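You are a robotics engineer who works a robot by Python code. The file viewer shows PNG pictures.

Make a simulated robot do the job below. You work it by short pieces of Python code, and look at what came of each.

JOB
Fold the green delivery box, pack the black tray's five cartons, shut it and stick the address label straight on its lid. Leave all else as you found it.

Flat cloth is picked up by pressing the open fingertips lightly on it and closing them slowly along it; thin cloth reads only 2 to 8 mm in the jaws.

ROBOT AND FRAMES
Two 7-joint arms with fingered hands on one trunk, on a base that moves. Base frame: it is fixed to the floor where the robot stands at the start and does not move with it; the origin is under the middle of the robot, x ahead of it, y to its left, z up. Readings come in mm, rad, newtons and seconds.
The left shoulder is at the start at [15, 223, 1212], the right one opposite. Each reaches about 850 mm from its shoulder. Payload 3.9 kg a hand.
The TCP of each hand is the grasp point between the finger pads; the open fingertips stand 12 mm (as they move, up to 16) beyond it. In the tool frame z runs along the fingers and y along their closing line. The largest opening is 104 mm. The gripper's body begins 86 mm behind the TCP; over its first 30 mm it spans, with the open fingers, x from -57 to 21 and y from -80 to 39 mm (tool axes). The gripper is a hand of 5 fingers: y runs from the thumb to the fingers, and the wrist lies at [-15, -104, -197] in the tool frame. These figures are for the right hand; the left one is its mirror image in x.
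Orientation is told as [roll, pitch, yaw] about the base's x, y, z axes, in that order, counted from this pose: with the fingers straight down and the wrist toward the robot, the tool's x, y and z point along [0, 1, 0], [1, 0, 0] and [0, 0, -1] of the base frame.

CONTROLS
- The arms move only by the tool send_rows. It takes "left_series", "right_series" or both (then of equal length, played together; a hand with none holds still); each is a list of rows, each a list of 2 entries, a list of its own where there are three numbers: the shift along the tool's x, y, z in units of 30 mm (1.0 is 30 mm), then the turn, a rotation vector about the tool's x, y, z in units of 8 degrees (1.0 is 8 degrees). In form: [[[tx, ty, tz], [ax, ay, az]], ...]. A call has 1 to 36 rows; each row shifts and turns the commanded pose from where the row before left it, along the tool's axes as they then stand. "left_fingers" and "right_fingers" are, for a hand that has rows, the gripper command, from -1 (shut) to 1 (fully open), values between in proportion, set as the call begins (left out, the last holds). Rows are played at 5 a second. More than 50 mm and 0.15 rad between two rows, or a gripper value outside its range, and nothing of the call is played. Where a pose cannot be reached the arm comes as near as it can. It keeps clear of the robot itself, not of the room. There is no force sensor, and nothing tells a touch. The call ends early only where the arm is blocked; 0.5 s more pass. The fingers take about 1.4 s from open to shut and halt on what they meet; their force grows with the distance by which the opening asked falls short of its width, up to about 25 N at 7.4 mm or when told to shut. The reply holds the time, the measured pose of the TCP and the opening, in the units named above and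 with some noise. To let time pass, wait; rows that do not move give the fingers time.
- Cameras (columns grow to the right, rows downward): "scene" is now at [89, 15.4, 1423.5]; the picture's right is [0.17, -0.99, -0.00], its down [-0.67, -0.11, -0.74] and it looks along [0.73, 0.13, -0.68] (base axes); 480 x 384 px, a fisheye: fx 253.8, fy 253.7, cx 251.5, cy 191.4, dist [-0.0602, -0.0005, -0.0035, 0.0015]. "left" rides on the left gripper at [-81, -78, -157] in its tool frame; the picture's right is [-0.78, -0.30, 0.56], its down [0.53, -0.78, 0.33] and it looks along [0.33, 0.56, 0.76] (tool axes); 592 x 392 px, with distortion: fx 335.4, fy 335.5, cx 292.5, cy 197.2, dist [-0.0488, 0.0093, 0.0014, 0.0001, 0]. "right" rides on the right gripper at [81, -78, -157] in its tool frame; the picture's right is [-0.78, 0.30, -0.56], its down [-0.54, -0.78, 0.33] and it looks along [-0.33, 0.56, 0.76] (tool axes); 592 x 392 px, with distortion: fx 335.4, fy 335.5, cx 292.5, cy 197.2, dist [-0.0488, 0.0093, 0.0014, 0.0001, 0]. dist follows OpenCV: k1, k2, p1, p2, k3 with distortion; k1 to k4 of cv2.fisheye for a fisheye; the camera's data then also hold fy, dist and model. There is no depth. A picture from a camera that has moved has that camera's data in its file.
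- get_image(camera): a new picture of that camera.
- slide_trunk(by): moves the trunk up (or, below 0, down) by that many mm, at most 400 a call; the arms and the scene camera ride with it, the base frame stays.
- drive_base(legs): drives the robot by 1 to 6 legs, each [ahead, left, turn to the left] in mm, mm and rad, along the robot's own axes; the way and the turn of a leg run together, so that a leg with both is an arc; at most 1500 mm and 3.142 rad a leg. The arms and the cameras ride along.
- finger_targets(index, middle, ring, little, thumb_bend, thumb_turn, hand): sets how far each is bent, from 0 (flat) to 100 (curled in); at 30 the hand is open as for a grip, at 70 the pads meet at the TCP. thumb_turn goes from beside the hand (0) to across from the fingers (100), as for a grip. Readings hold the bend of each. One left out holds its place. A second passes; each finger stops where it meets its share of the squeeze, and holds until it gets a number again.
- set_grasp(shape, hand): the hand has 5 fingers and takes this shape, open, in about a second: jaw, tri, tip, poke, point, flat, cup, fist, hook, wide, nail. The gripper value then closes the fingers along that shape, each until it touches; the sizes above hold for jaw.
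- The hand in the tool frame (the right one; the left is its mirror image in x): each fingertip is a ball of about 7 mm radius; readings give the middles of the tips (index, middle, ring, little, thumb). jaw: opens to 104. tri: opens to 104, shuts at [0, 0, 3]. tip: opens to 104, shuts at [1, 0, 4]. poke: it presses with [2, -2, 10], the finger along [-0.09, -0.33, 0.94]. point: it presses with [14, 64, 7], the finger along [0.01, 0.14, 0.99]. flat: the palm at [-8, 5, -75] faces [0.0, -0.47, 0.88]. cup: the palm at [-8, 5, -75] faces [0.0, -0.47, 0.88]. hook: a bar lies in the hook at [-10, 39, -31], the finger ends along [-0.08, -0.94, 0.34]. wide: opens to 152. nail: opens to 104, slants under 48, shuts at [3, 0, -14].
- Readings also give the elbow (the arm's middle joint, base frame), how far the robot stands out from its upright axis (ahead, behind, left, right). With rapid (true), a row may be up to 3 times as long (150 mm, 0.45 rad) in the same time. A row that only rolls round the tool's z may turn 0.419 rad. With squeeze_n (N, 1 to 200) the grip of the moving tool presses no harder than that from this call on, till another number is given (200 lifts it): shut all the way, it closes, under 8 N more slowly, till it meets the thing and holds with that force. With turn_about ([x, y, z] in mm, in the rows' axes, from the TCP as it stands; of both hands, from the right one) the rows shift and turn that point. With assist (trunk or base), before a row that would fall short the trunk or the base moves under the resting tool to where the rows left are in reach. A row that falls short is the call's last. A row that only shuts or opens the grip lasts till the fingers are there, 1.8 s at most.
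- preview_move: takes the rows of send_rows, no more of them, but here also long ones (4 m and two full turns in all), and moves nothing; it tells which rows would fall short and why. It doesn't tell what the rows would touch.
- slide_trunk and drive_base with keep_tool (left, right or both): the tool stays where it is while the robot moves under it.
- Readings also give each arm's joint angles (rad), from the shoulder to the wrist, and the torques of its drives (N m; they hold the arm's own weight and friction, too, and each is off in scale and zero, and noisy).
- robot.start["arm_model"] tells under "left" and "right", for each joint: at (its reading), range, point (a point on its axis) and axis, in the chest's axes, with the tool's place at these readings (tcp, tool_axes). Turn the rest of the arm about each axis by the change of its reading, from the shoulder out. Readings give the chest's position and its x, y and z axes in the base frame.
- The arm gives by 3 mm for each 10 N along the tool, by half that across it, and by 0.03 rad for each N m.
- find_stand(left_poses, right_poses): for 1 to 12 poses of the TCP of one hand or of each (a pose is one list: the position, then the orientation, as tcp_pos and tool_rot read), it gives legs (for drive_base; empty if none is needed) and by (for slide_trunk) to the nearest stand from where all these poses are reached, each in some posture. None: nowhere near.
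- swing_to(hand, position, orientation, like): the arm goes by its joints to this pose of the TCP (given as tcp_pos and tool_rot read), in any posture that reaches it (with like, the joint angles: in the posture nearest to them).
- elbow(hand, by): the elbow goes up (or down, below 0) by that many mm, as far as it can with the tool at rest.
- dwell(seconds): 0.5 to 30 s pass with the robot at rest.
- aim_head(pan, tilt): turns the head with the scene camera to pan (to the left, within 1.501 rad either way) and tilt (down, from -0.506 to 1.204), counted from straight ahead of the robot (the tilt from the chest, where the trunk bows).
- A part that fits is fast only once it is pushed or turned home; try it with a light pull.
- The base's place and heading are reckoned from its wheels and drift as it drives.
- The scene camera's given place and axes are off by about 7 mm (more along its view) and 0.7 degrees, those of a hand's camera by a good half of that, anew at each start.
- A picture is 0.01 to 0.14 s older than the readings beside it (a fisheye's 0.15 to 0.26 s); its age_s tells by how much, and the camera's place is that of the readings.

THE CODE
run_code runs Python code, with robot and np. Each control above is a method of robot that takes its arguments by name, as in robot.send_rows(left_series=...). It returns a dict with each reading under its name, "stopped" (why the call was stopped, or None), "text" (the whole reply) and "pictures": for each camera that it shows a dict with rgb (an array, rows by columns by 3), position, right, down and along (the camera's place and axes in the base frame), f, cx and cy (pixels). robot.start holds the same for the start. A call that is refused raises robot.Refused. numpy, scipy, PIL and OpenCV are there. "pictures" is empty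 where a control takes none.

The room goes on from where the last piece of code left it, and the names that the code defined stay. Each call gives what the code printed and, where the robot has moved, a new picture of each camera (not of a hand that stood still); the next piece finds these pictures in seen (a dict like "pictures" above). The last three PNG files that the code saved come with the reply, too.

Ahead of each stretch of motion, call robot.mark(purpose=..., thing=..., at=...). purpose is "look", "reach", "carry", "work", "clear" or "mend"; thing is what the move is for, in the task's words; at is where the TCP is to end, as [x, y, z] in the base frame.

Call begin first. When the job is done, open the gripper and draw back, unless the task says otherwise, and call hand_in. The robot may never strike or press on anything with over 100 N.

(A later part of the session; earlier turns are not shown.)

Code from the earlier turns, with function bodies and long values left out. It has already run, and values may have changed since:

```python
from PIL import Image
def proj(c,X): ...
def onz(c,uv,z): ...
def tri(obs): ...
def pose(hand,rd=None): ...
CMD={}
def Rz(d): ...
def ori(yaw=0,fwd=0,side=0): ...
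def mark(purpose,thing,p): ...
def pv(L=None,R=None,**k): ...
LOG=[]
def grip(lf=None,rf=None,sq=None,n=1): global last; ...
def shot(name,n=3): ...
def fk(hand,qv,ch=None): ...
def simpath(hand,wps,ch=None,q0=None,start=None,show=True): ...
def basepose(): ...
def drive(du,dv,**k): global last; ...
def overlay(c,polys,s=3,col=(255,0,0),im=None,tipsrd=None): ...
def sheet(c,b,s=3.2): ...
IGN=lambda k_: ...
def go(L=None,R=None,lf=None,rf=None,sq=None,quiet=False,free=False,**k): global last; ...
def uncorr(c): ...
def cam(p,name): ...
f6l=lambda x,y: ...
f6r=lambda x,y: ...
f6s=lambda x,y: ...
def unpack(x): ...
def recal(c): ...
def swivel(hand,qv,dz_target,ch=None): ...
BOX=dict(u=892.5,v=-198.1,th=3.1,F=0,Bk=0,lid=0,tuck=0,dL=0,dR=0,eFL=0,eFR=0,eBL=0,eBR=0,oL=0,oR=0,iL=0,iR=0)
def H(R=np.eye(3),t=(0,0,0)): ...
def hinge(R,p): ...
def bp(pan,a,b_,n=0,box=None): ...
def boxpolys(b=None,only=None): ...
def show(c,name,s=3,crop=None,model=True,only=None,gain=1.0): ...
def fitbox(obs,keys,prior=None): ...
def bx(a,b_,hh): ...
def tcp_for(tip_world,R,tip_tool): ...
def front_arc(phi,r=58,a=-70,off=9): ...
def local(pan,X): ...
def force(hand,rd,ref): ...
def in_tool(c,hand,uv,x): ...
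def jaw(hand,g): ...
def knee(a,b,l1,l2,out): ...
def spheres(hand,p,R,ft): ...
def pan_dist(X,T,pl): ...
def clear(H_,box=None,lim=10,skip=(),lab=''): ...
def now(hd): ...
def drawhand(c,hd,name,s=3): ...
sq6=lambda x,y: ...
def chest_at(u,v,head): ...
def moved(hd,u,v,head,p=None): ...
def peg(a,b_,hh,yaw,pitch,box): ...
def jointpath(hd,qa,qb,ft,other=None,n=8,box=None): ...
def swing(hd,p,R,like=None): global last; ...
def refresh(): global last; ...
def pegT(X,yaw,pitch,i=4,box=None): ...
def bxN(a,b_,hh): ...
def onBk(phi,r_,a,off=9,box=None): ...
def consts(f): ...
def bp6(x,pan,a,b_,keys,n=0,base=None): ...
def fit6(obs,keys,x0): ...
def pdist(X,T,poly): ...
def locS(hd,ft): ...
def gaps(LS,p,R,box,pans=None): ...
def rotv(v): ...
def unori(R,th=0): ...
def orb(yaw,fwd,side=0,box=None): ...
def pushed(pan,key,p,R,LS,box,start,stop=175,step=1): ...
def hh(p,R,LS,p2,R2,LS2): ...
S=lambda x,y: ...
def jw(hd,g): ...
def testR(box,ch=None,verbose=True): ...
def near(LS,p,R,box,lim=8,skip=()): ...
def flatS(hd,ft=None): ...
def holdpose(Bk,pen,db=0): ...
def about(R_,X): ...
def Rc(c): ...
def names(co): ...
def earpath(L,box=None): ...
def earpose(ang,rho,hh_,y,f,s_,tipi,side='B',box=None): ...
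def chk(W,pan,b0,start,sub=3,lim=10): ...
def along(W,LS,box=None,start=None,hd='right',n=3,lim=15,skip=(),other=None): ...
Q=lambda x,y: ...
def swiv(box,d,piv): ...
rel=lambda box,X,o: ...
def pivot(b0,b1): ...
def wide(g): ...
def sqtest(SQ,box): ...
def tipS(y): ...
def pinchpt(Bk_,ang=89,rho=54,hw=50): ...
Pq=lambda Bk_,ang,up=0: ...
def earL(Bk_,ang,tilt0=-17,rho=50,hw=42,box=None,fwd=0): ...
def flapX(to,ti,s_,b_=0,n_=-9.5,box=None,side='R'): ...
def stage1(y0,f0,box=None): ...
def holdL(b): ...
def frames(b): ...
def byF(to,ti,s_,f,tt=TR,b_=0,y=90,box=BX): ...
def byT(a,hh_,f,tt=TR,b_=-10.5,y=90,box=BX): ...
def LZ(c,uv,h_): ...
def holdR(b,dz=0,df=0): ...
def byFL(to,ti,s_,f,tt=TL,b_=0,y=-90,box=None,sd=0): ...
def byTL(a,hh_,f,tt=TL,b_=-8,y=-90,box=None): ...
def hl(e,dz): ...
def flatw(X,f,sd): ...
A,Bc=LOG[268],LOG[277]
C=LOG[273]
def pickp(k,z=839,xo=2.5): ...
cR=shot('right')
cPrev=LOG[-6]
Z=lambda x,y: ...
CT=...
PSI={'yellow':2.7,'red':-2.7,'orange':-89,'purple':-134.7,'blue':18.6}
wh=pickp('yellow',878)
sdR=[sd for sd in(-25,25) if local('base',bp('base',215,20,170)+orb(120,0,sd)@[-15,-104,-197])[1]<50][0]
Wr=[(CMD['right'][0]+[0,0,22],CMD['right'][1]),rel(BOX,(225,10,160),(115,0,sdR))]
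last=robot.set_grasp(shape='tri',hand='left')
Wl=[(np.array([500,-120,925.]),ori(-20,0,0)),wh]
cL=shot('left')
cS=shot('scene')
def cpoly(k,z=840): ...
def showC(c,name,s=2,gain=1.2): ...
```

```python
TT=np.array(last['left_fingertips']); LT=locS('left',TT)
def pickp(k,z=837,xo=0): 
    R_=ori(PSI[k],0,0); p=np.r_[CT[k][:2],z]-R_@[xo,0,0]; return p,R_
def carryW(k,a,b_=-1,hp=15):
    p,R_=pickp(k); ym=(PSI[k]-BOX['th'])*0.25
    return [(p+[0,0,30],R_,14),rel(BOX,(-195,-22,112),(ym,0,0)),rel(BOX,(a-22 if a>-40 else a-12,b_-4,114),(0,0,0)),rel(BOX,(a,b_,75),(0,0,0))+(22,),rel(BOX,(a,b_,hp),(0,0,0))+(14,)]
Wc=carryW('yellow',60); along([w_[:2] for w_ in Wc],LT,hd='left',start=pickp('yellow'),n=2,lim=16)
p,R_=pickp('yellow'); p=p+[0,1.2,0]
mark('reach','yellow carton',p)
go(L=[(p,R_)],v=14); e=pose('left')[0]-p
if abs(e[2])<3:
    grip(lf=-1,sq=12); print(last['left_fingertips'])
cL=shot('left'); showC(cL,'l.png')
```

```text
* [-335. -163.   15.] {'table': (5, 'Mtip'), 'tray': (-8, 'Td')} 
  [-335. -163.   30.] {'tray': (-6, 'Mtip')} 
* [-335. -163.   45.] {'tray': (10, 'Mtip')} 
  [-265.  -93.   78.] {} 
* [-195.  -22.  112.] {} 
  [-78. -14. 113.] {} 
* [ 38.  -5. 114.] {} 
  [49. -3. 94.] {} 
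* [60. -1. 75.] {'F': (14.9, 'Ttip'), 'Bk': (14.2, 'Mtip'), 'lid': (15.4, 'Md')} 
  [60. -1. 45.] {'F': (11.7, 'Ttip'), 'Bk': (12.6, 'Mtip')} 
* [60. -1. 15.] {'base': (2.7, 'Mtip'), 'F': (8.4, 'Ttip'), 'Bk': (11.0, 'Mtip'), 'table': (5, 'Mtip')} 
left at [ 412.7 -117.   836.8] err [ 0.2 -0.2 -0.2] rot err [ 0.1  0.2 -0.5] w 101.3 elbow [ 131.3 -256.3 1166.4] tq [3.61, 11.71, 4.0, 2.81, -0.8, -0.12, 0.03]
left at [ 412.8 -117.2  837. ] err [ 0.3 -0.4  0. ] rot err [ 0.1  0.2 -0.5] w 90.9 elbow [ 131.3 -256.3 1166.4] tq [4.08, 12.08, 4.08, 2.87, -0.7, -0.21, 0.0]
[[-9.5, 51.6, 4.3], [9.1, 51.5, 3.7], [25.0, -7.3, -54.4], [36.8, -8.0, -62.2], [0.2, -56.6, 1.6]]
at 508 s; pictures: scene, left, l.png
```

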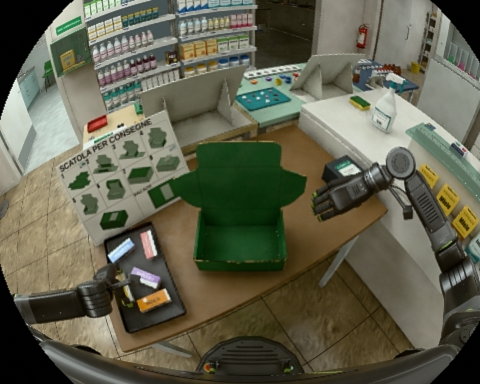

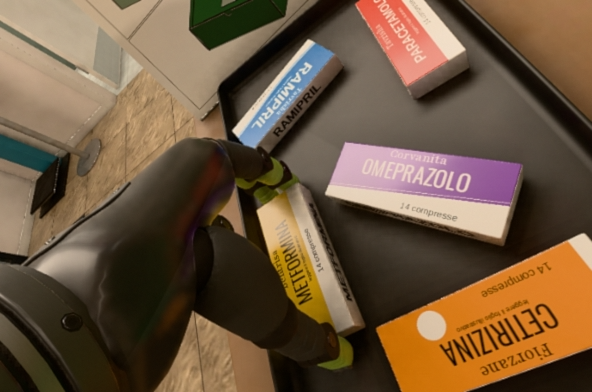

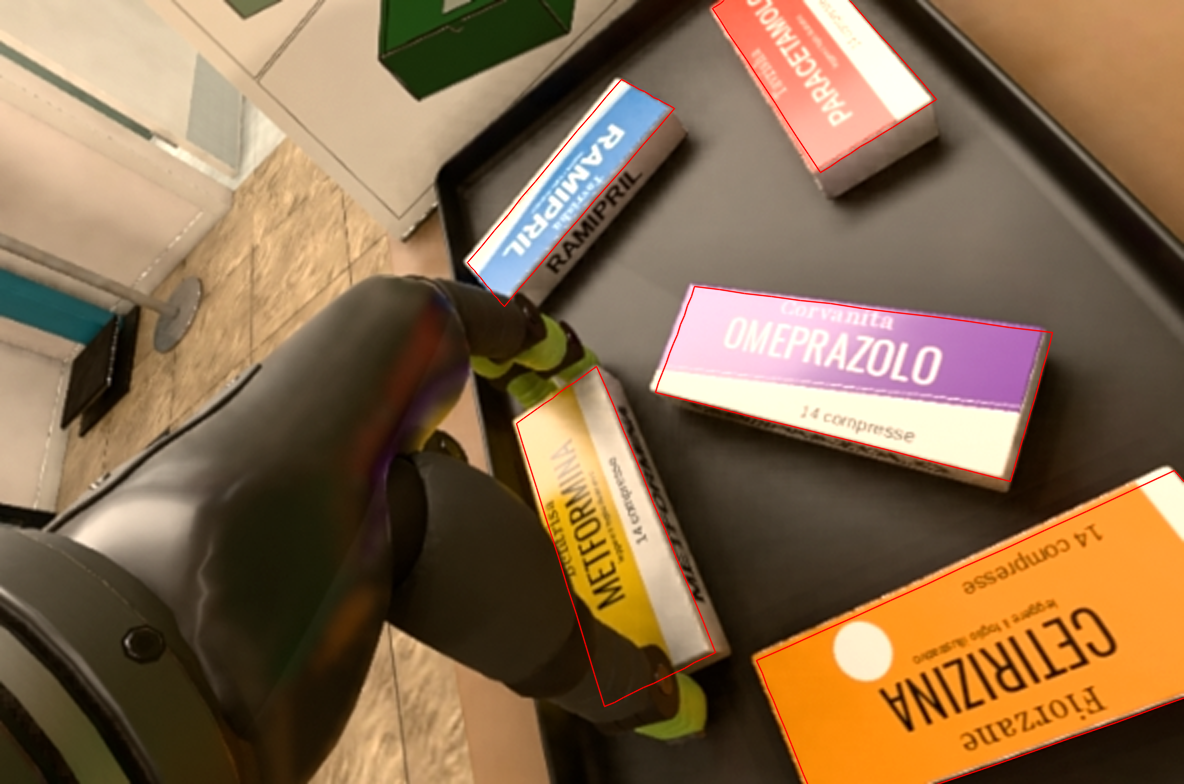

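```python
Wc=carryW('yellow',60,0.5); pv(L=Wc)
mark('carry','yellow carton',Wc[-1][0])
go(L=Wc,v=34,w=7); print(local('base',pose('left')[0]))
cL=shot('left'); cS=shot('scene'); show(cL,'l.png',2,gain=1.5,model=False)
```

```text
25 rows: ['every row is in reach']
left at [ 835.9 -169.   839.1] err [-1.4 -1.   2.1] rot err [ 0.4 -0.  -0.2] w 87.8 elbow [ 468.2 -224.4 1013.6] tq [11.91, -0.93, 4.08, 4.21, -0.67, 0.35, 0.07]
[59.3 -1.1 17.1]
at 514 s; pictures: scene, left, l.png
```

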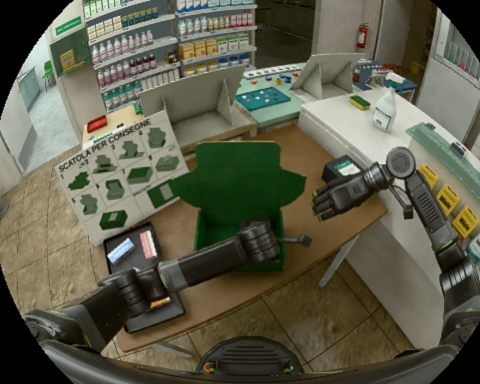

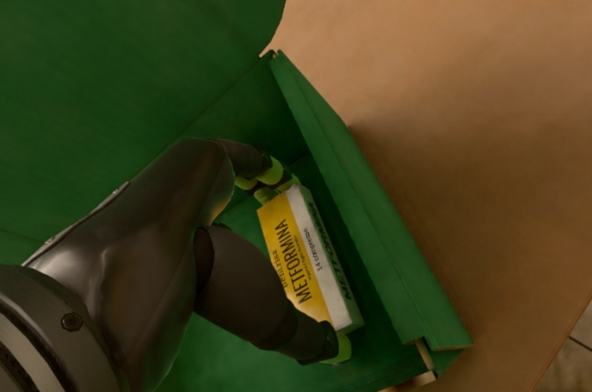

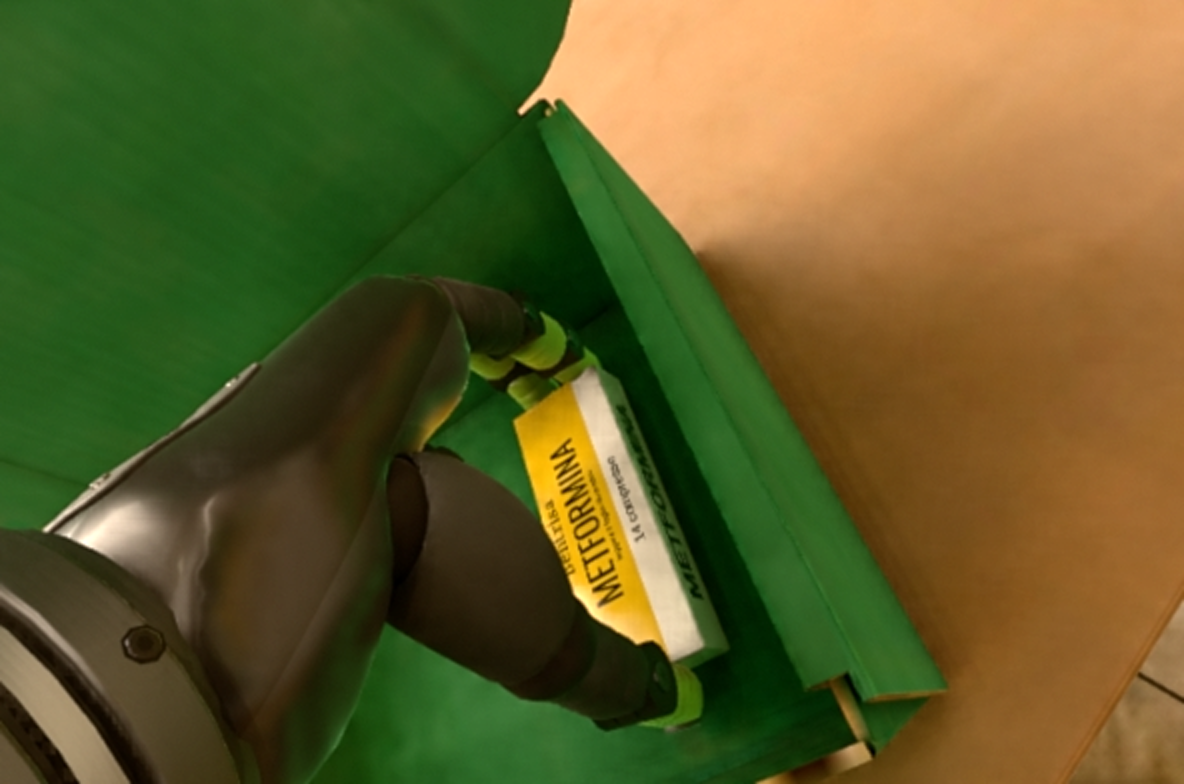

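```python
def release(k,dz=-2):
    p,R_=CMD['left']; mark('carry',k+' carton',p+[0,0,dz])
    if dz: go(L=[(p+[0,0,dz],R_)],v=5,quiet=True)
    grip(lf=1)
def reachW(k):
    p,R_=CMD['left']; a,b_,h_=local('base',p); pk,Rk=pickp(k); ym=(PSI[k]-BOX['th'])*0.3
    return [rel(BOX,(a,b_,78),(0,0,0))+(22,),rel(BOX,(a-14,b_-4,106),(0,0,0)),rel(BOX,(-190,-22,108),(ym,0,0)),(pk+[0,0,36],Rk),(pk,Rk,12)]
def fetch(k,off=(0,0,0)):
    W_=reachW(k); W_[-1]=(W_[-1][0]+off,)+W_[-1][1:]; W_[-2]=(W_[-2][0]+off,)+W_[-2][1:]
    mark('reach',k+' carton',W_[-1][0]); ok=go(L=W_,v=34,w=7); e=pose('left')[0]-W_[-1][0]
    if ok and abs(e[2])<3.2: grip(lf=-1,sq=10); print(last['left_fingertips']); return True
    print('not gripped',e); return False
release('yellow'); cL=shot('left',1); show(cL,'l0.png',2,gain=1.5,model=False)
W_=reachW('red'); along([w_[:2] for w_ in W_],LT,hd='left',n=1,lim=12); pv(L=W_)
fetch('red')
cL=shot('left'); cS=shot('scene'); showC(cL,'l.png'); show(cS,'s.png',5,(80,130,340,340),gain=1.3,model=False)
```

```text
left at [ 836.8 -168.7  837.2] err [-0.5 -0.8  2.2] rot err [ 0.3  0.  -0.3] w 102.0 elbow [ 468.4 -225.1 1009.6] tq [12.73, -1.27, 3.75, 4.24, -0.68, 0.27, 0.02]
* [60.  0. 13.] {'base': (0.7, 'Mtip'), 'F': (9.7, 'Ttip'), 'Bk': (9.4, 'Mtip'), 'table': (3, 'Mtip')} 
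* [60.  0. 78.] {} 
* [ 46.  -4. 106.] {} 
* [-190.  -22.  108.] {} 
* [-281.   -9.   51.] {} 
* [-281.   -9.   15.] {'table': (5, 'Mtip'), 'tray': (-8, 'Td')} 
20 rows: ['every row is in reach']
left at [532.8  -9.8 838.5] err [-1.9 -0.3  1.5] rot err [-0.   0.3 -0.3] w 102.1 elbow [ 232.7 -220.1 1069.9] tq [9.43, 8.83, 5.08, 2.98, -0.71, 0.07, 0.0]
left at [534.5 -11.6 838.6] err [-0.2 -2.1  1.6] rot err [-0.   0.3 -0.3] w 89.5 elbow [ 233.  -219.5 1069.7] tq [8.86, 8.37, 5.05, 3.34, -0.74, 0.19, 0.04]
[[-9.6, 51.8, 3.9], [9.3, 50.5, 4.3], [24.7, -6.8, -61.7], [36.2, -7.0, -67.3], [0.2, -54.6, 2.7]]
at 522 s; pictures: scene, left, l0.png, l.png, s.png
```

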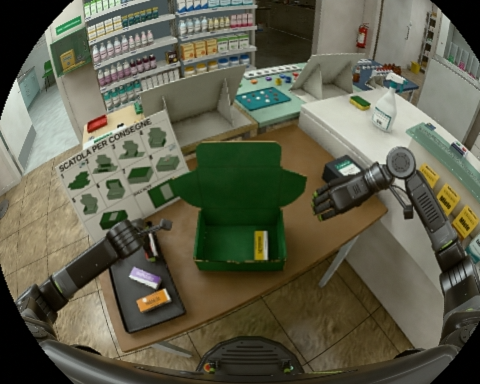

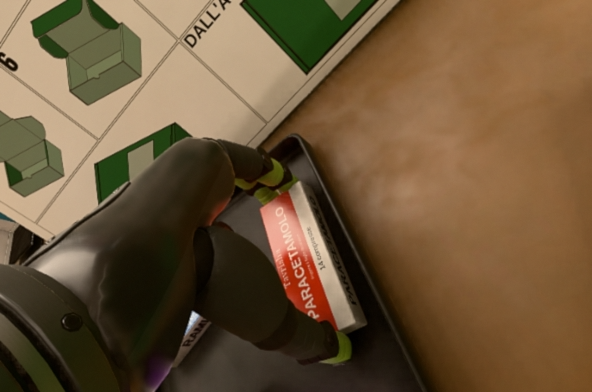

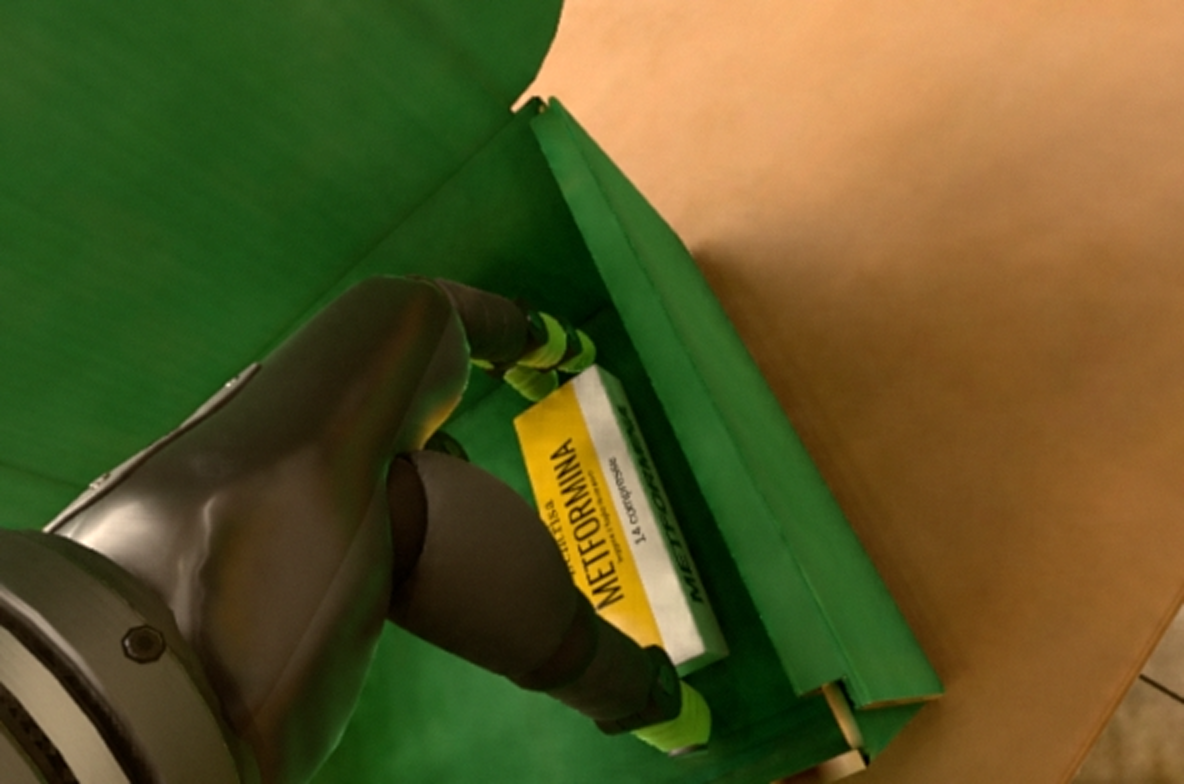

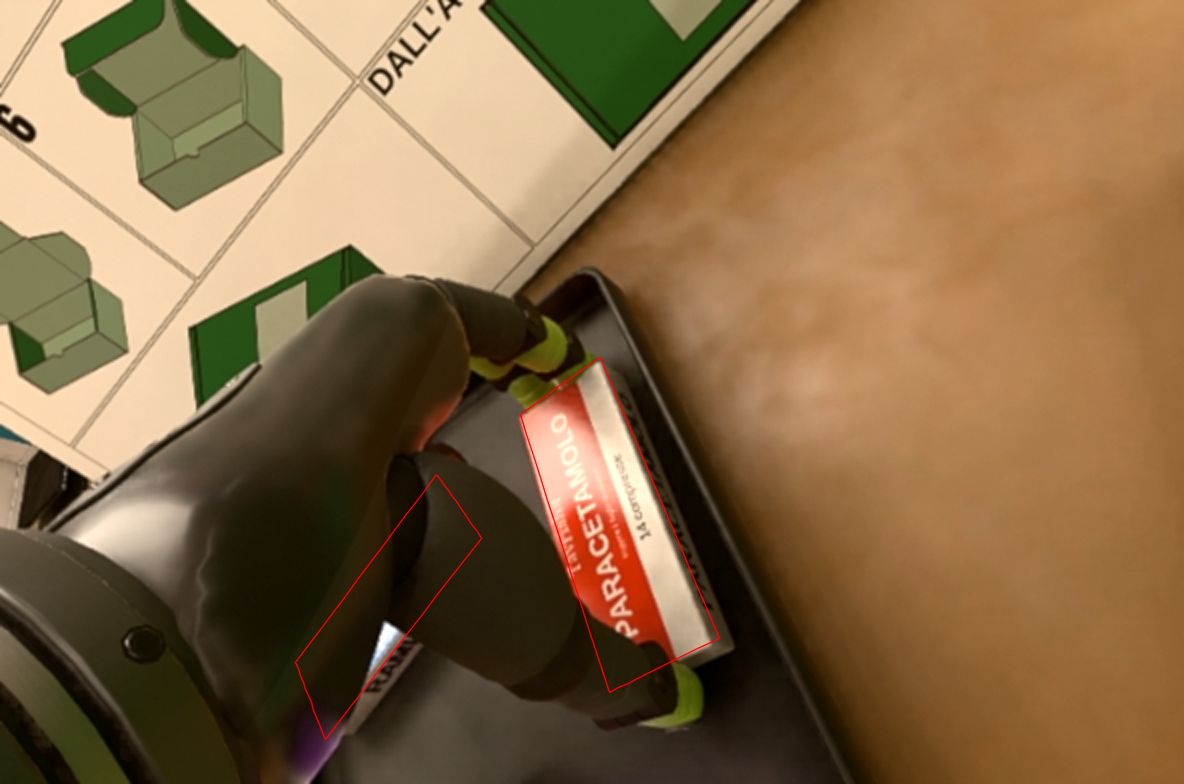

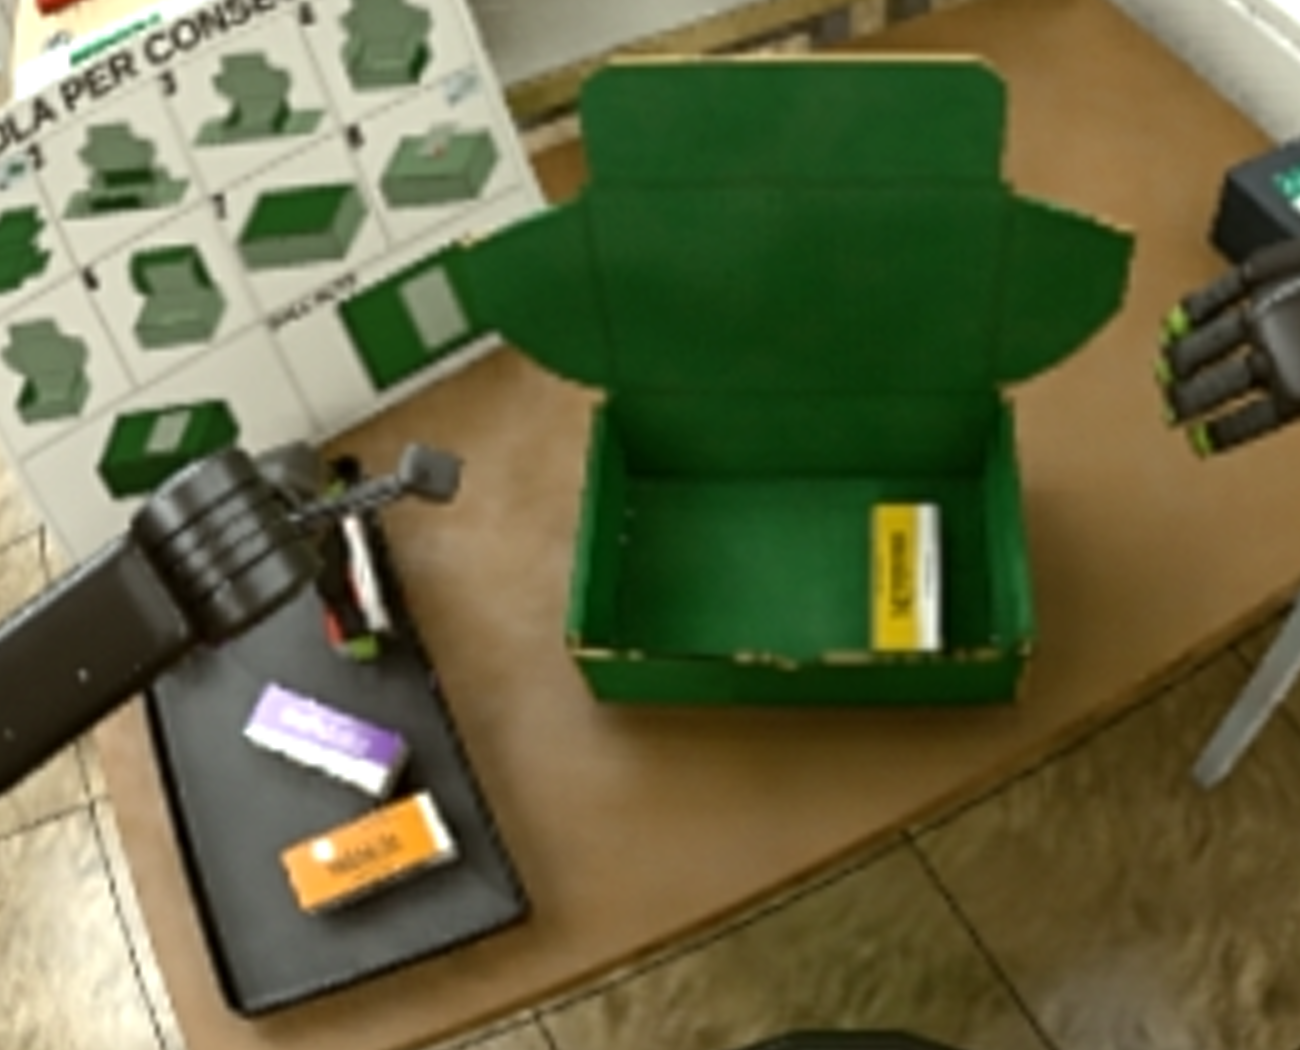

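```python
Wc=carryW('red',20,0.5,14.5)
mark('carry','red carton',Wc[-1][0])
go(L=Wc,v=34,w=7); print(local('base',pose('left')[0])); cL=shot('left',1); show(cL,'l0.png',2,gain=1.5,model=False)
if last['left_width']>80:
    release('red',0)
    W_=reachW('orange'); along([w_[:2] for w_ in W_],LT,hd='left',n=2,lim=12); t_=pv(L=W_)
    if 'every row' in t_: fetch('orange',(0.5,0,-0.7))
cL=shot('left'); cS=shot('scene'); showC(cL,'l.png'); show(cS,'s.png',5,(80,130,340,340),gain=1.3,model=False)
```

```text
left at [ 802.7 -149.3  837.2] err [ 0.3 -0.9  0.7] rot err [ 0.3  0.1 -0.1] w 89.3 elbow [ 434.7 -214.6 1010.9] tq [11.55, 0.55, 4.35, 4.13, -0.53, 0.26, -0.06]
[20.7 -0.2 15.2]
left at [ 802.2 -149.3  836.9] err [-0.2 -0.9  0.4] rot err [ 0.2  0.1 -0.1] w 100.2 elbow [ 433.2 -217.7 1012. ] tq [12.24, 0.13, 4.33, 4.26, -0.67, 0.27, 0.05]
* [20.  0. 14.] {'base': (2.2, 'Mtip'), 'F': (9.8, 'Ttip'), 'Bk': (9.5, 'Mtip'), 'table': (5, 'Mtip')} 
  [20.  0. 46.] {'Bk': (11.2, 'Mtip')} 
* [20.  0. 78.] {} 
  [13. -2. 92.] {} 
* [  6.  -4. 106.] {} 
  [-92. -13. 107.] {} 
* [-190.  -22.  108.] {} 
  [-213. -104.   80.] {} 
* [-235. -186.   51.] {} 
  [-235. -186.   33.] {'tray': (-2, 'Mtip')} 
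* [-235. -186.   15.] {'table': (5, 'Mtip'), 'tray': (-8, 'Td')} 
22 rows: ['every row is in reach']
left at [ 486.4 -185.8  839.7] err [-2.7  0.2  3.4] rot err [ 0.3  0.3 -0.5] w 100.2 elbow [ 136.2 -231.6 1203.8] tq [5.07, 11.25, 4.53, 2.88, 0.04, 0.56, 0.05]
not gripped [-2.7  0.2  3.4]
at 534 s; pictures: scene, left, l0.png, l.png, s.png
```

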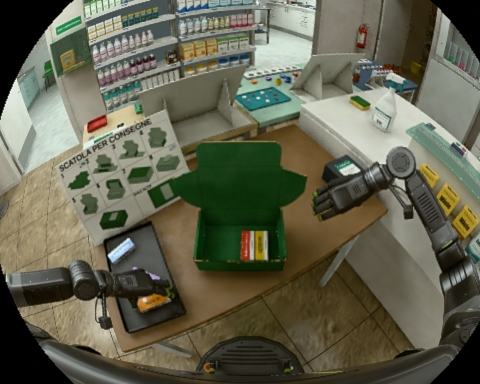

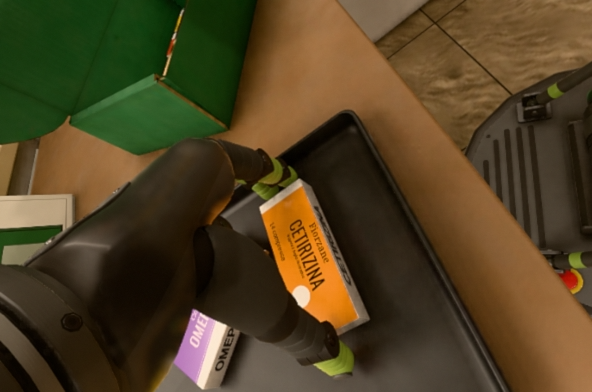

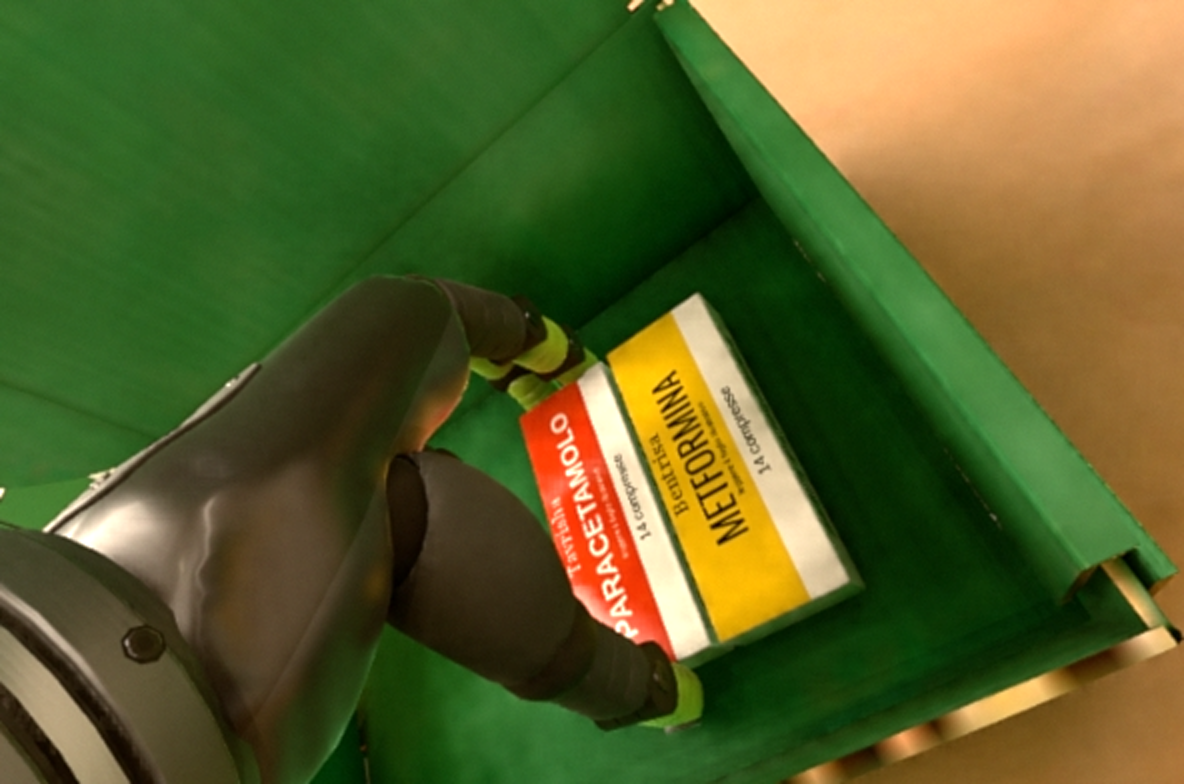

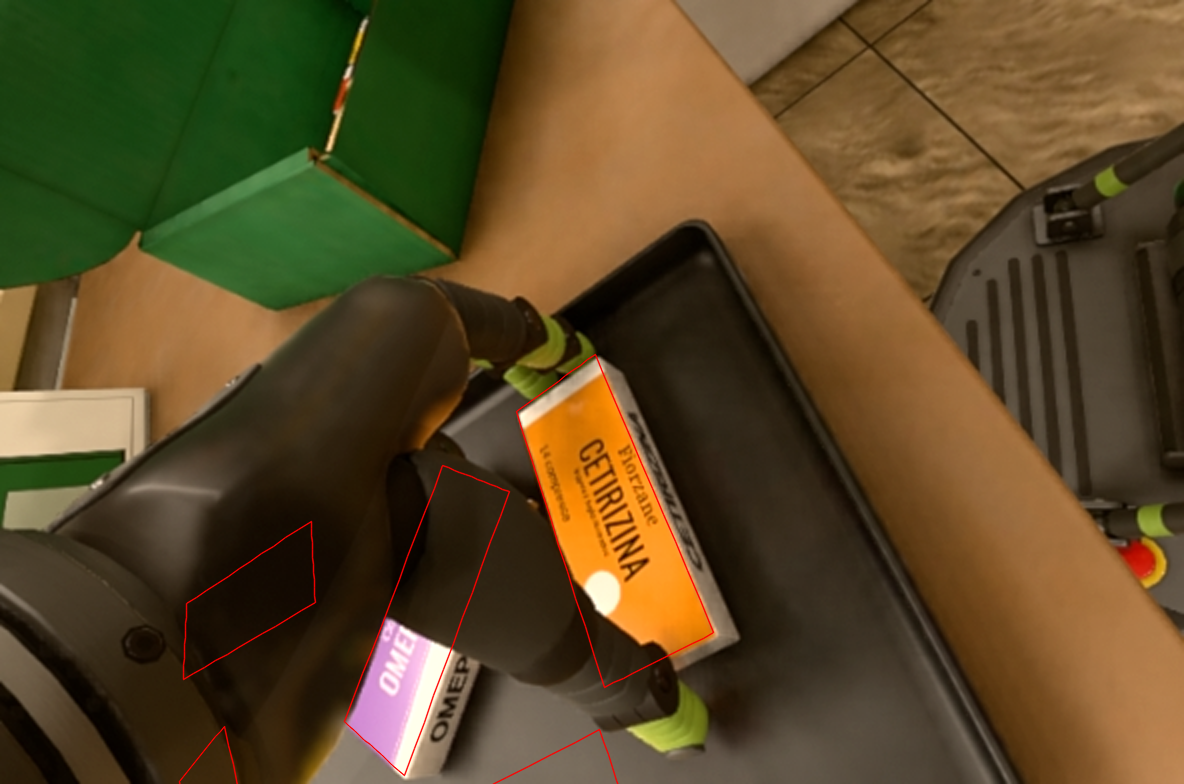

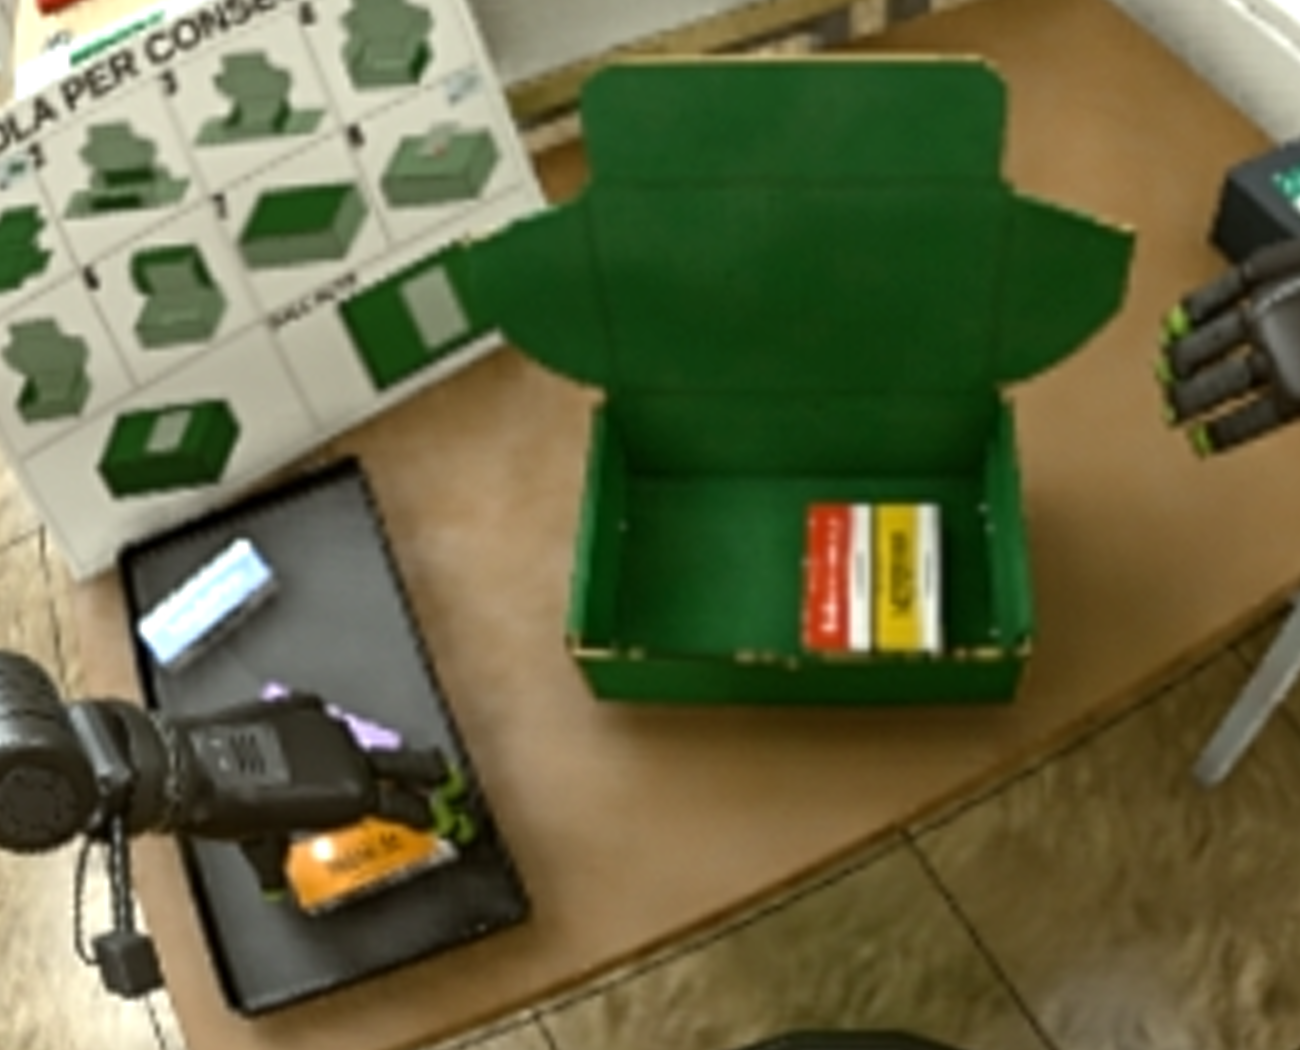

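```python
p,R_=CMD['left']; mark('reach','orange carton',p+[1,0,-2])
go(L=[(p+[1,0,-2.2],R_)],v=5); grip(lf=-1,sq=10); print(last['left_fingertips'])
if last['left_width']>80:
    Wc=carryW('orange',-20,0.5,14); along([w_[:2] for w_ in Wc],LT,hd='left',n=2,lim=12); t_=pv(L=Wc)
    if 'every row' in t_:
        mark('carry','orange carton',Wc[-1][0])
        go(L=Wc,v=34,w=7); print(local('base',pose('left')[0]))
cL=shot('left'); show(cL,'l.png',2,gain=1.5,model=False)
W_=reachW('purple'); along([w_[:2] for w_ in W_],LT,hd='left',n=2,lim=25); t_=pv(L=W_)
```

```text
left at [ 487.6 -186.8  837.4] err [-2.5 -0.8  3.3] rot err [ 0.2  0.3 -0.5] w 100.2 elbow [ 137.6 -232.3 1197. ] tq [4.69, 11.13, 4.21, 2.45, -0.03, 0.56, 0.09]
left at [ 487.6 -186.7  837.4] err [-2.5 -0.7  3.3] rot err [ 0.3  0.3 -0.5] w 94.5 elbow [ 137.6 -232.3 1197. ] tq [4.91, 11.04, 4.08, 2.43, 0.09, 0.72, -0.02]
[[-8.8, 52.8, 4.3], [8.6, 53.5, 3.5], [24.6, -7.4, -55.6], [36.4, -8.3, -61.4], [0.1, -55.8, 3.5]]
* [-234. -185.   12.] {'table': (2, 'Mtip'), 'tray': (-8, 'Td')} 
  [-235. -185.   29.] {'tray': (-7, 'Mtip')} 
* [-235. -186.   45.] {'tray': (10, 'Mtip')} 
  [-215. -104.   78.] {} 
* [-195.  -22.  112.] {} 
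  [-119.  -13.  113.] {} 
* [-42.  -4. 114.] {} 
  [-31.  -2.  94.] {} 
* [-20.   1.  75.] {} 
  [-20.   1.  44.] {'Bk': (11.1, 'Mtip')} 
* [-20.   1.  14.] {'base': (1.7, 'Mtip'), 'F': (9.8, 'Ttip'), 'Bk': (9.5, 'Mtip'), 'table': (4, 'Mtip')} 
23 rows: ['every row is in reach']
left at [ 767.3 -130.3  837.6] err [-0.2 -1.4  1.6] rot err [ 0.1 -0.  -0.1] w 91.8 elbow [ 396.8 -206.8 1015.4] tq [11.34, 1.17, 4.13, 3.95, -0.61, 0.23, 0.01]
[-19.5  -0.8  15.6]
* [-20.   1.  14.] {'base': (1.7, 'Mtip'), 'F': (9.8, 'Ttip'), 'Bk': (9.5, 'Mtip'), 'table': (4, 'Mtip')} 
  [-20.   1.  46.] {'F': (13.3, 'Ttip'), 'Bk': (11.2, 'Mtip'), 'lid': (16.1, 'Md')} 
* [-20.   1.  78.] {'F': (16.8, 'Ttip'), 'Bk': (12.8, 'Mtip'), 'lid': (13.8, 'Mtip')} 
  [-27.  -1.  92.] {'F': (18.9, 'Ttip'), 'Bk': (16.7, 'Mtip'), 'lid': (16.1, 'Mtip')} 
* [-34.  -3. 106.] {'lid': (19.8, 'Mtip')} 
  [-112.  -13.  107.] {'eBL': (20.2, 'Mtip'), 'eFL': (23.4, 'Ttip'), 'oL': (18.2, 'Mtip'), 'iL': (19.5, 'Mtip')} 
* [-190.  -22.  108.] {} 
  [-231.  -71.   80.] {} 
* [-272. -120.   51.] {'tray': (16, 'Mtip')} 
  [-272. -120.   33.] {'table': (23, 'Mtip'), 'tray': (-2, 'Mtip')} 
* [-272. -120.   15.] {'table': (5, 'Mtip'), 'tray': (-8, 'Td')} 
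26 rows: ['every row is in reach']
at 541 s; pictures: scene, left, l.png
```

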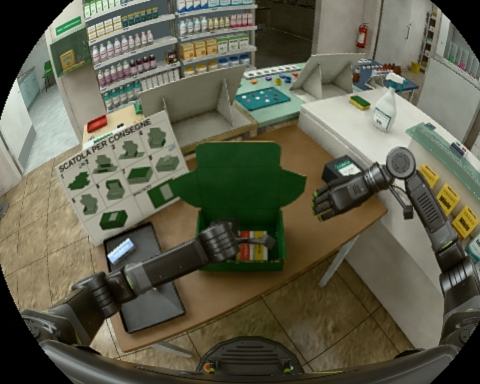

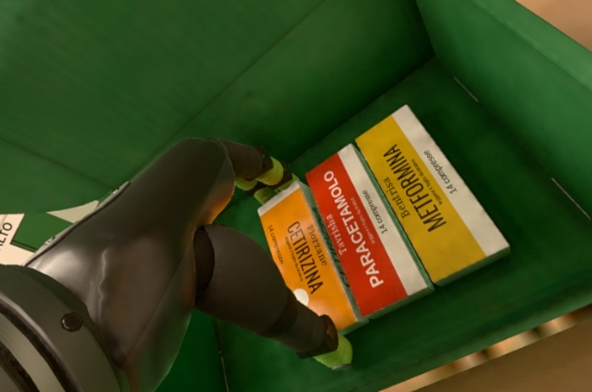

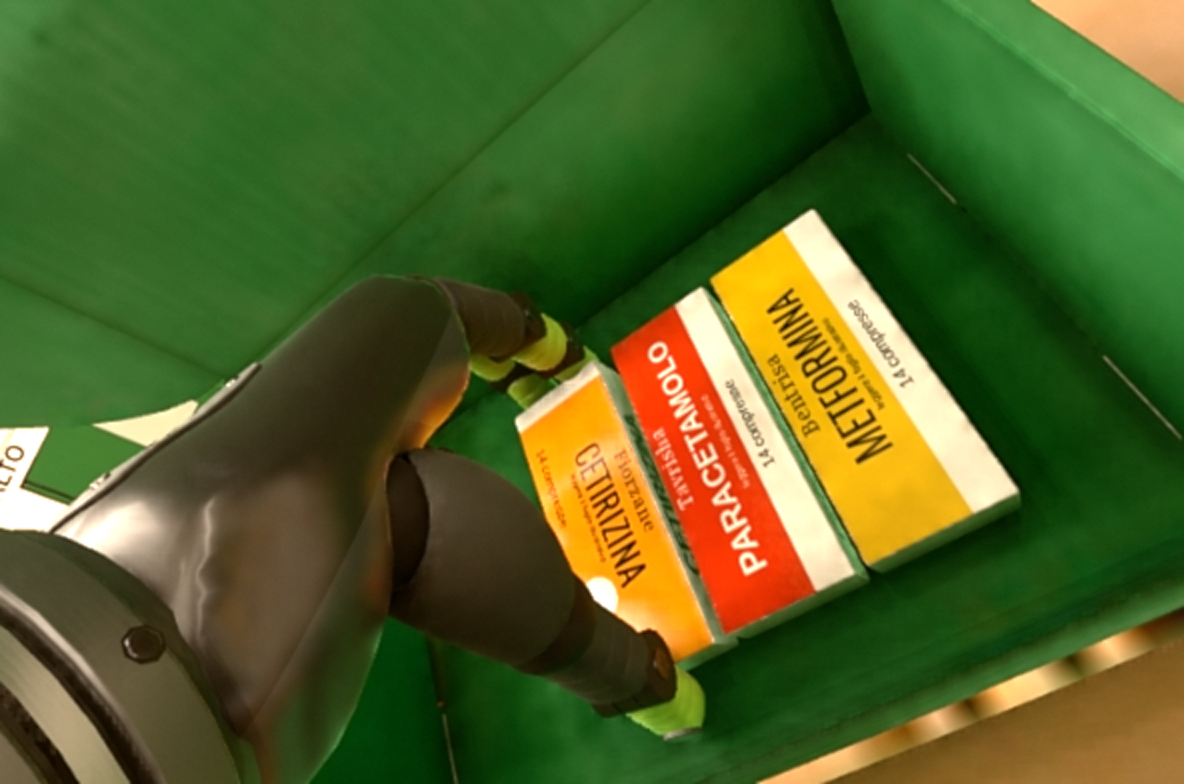

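```python
for a in(-60,-56,-54):
    print(a,[near(LT,*rel(BOX,(a,0.5,h_),(0,0,0)),BOX,12,skip=('eBL','eFL','oL','base')) for h_ in(14,40)])
release('orange',0)
xo=4.0; off=-ori(PSI['purple'],0,0)@[xo,0,0]; print(off)
fetch('purple',off+[1,0,-2])
cL=shot('left'); showC(cL,'l.png')
```

```text
-60 [{'F': (9.8, 'Ttip'), 'Bk': (9.5, 'Mtip'), 'iL': (-2.6, 'Lp'), 'table': (4, 'Mtip')}, {'Bk': (10.8, 'Mtip'), 'iL': (2.4, 'Lp')}]
-56 [{'F': (9.8, 'Ttip'), 'Bk': (9.5, 'Mtip'), 'iL': (1.2, 'Lp'), 'table': (4, 'Mtip')}, {'Bk': (10.8, 'Mtip'), 'iL': (6.1, 'Lp')}]
-54 [{'F': (9.8, 'Ttip'), 'Bk': (9.5, 'Mtip'), 'iL': (3.1, 'Lp'), 'table': (4, 'Mtip')}, {'Bk': (10.8, 'Mtip'), 'iL': (8.0, 'Lp')}]
left at [ 767.4 -130.3  837.5] err [-0.1 -1.4  1.5] rot err [ 0.2  0.1 -0.1] w 102.9 elbow [ 396.8 -206.8 1015.4] tq [11.68, 1.35, 4.24, 4.17, -0.66, 0.26, 0.06]
[-2.8 -2.8  0. ]
left at [ 484.7 -112.1  837.1] err [-2.   1.7  2.1] rot err [-0.1 -0.  -0.5] w 102.9 elbow [ 194.  -194.3 1146.3] tq [9.64, 10.26, 5.81, 1.98, 0.6, 0.0, 0.06]
left at [ 484.  -112.5  836.8] err [-2.7  1.3  1.8] rot err [-0.   0.1 -0.5] w 93.2 elbow [ 194.  -194.3 1146.3] tq [9.04, 10.66, 5.23, 1.95, 0.61, -0.09, 0.09]
[[-9.1, 55.3, 3.7], [8.9, 51.7, 4.3], [25.1, -7.9, -56.8], [36.2, -8.1, -62.8], [-0.2, -55.3, 2.4]]
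at 549 s; pictures: scene, left, l.png
```

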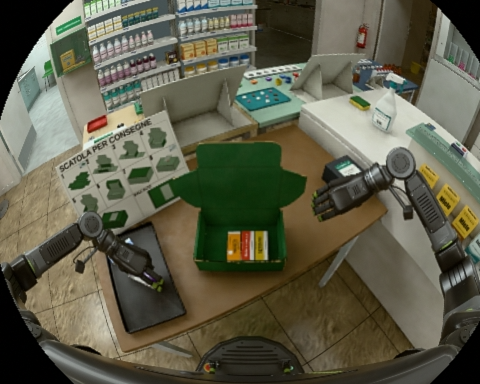

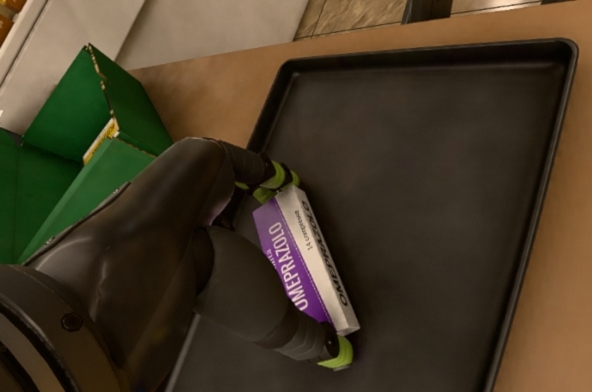

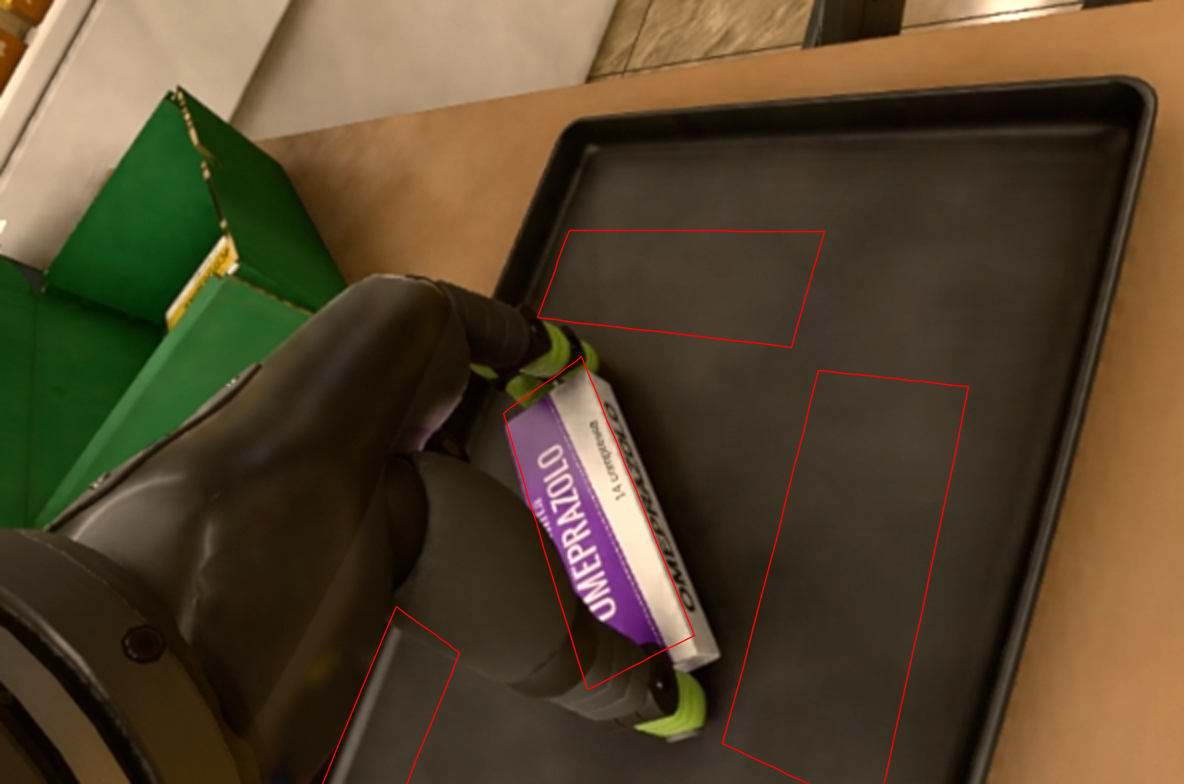

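```python
Wc=carryW('purple',-56,0.5,14.5)
Wc[-3]=rel(BOX,(-62,-4,114),(0,0,3)); Wc[-2]=rel(BOX,(-55,0.5,75),(-1,0,4))+(22,); Wc[-1]=rel(BOX,(-56.5,0.5,14.5),(-1,0,4))+(14,)
along([w_[:2] for w_ in Wc],LT,hd='left',n=2,lim=12,skip=('eBL','eFL','oL')); t_=pv(L=Wc)
mark('carry','purple carton',Wc[-1][0])
go(L=Wc,v=34,w=7); print(local('base',pose('left')[0]))
cL=shot('left'); show(cL,'l.png',2,gain=1.5,model=False)
```

```text
* [-272. -123.   13.] {'table': (3, 'Mtip'), 'tray': (-8, 'Td')} 
  [-272. -122.   29.] {'tray': (-6, 'Mtip')} 
* [-272. -120.   45.] {'tray': (10, 'Mtip')} 
  [-234.  -71.   78.] {} 
* [-195.  -22.  112.] {} 
  [-129.  -13.  113.] {} 
* [-62.  -4. 114.] {} 
  [-59.  -2.  94.] {} 
* [-55.   0.  75.] {} 
  [-56.   0.  45.] {'Bk': (11.0, 'Mtip')} 
* [-56.   0.  14.] {'base': (2.8, 'Mtip'), 'F': (9.9, 'Ttip'), 'Bk': (9.4, 'Mtip'), 'iL': (5.9, 'Lp'), 'table': (5, 'Mtip')} 
28 rows: ['every row is in reach']
left at [ 735.7 -111.1  839.1] err [ 0.1 -0.1  2.6] rot err [ 0.1  0.  -0.5] w 94.3 elbow [ 377.1 -193.  1029.7] tq [11.52, 2.78, 4.68, 3.36, -0.62, 0.26, -0.04]
[-56.4   0.5  17.1]
at 554 s; pictures: scene, left, l.png
```

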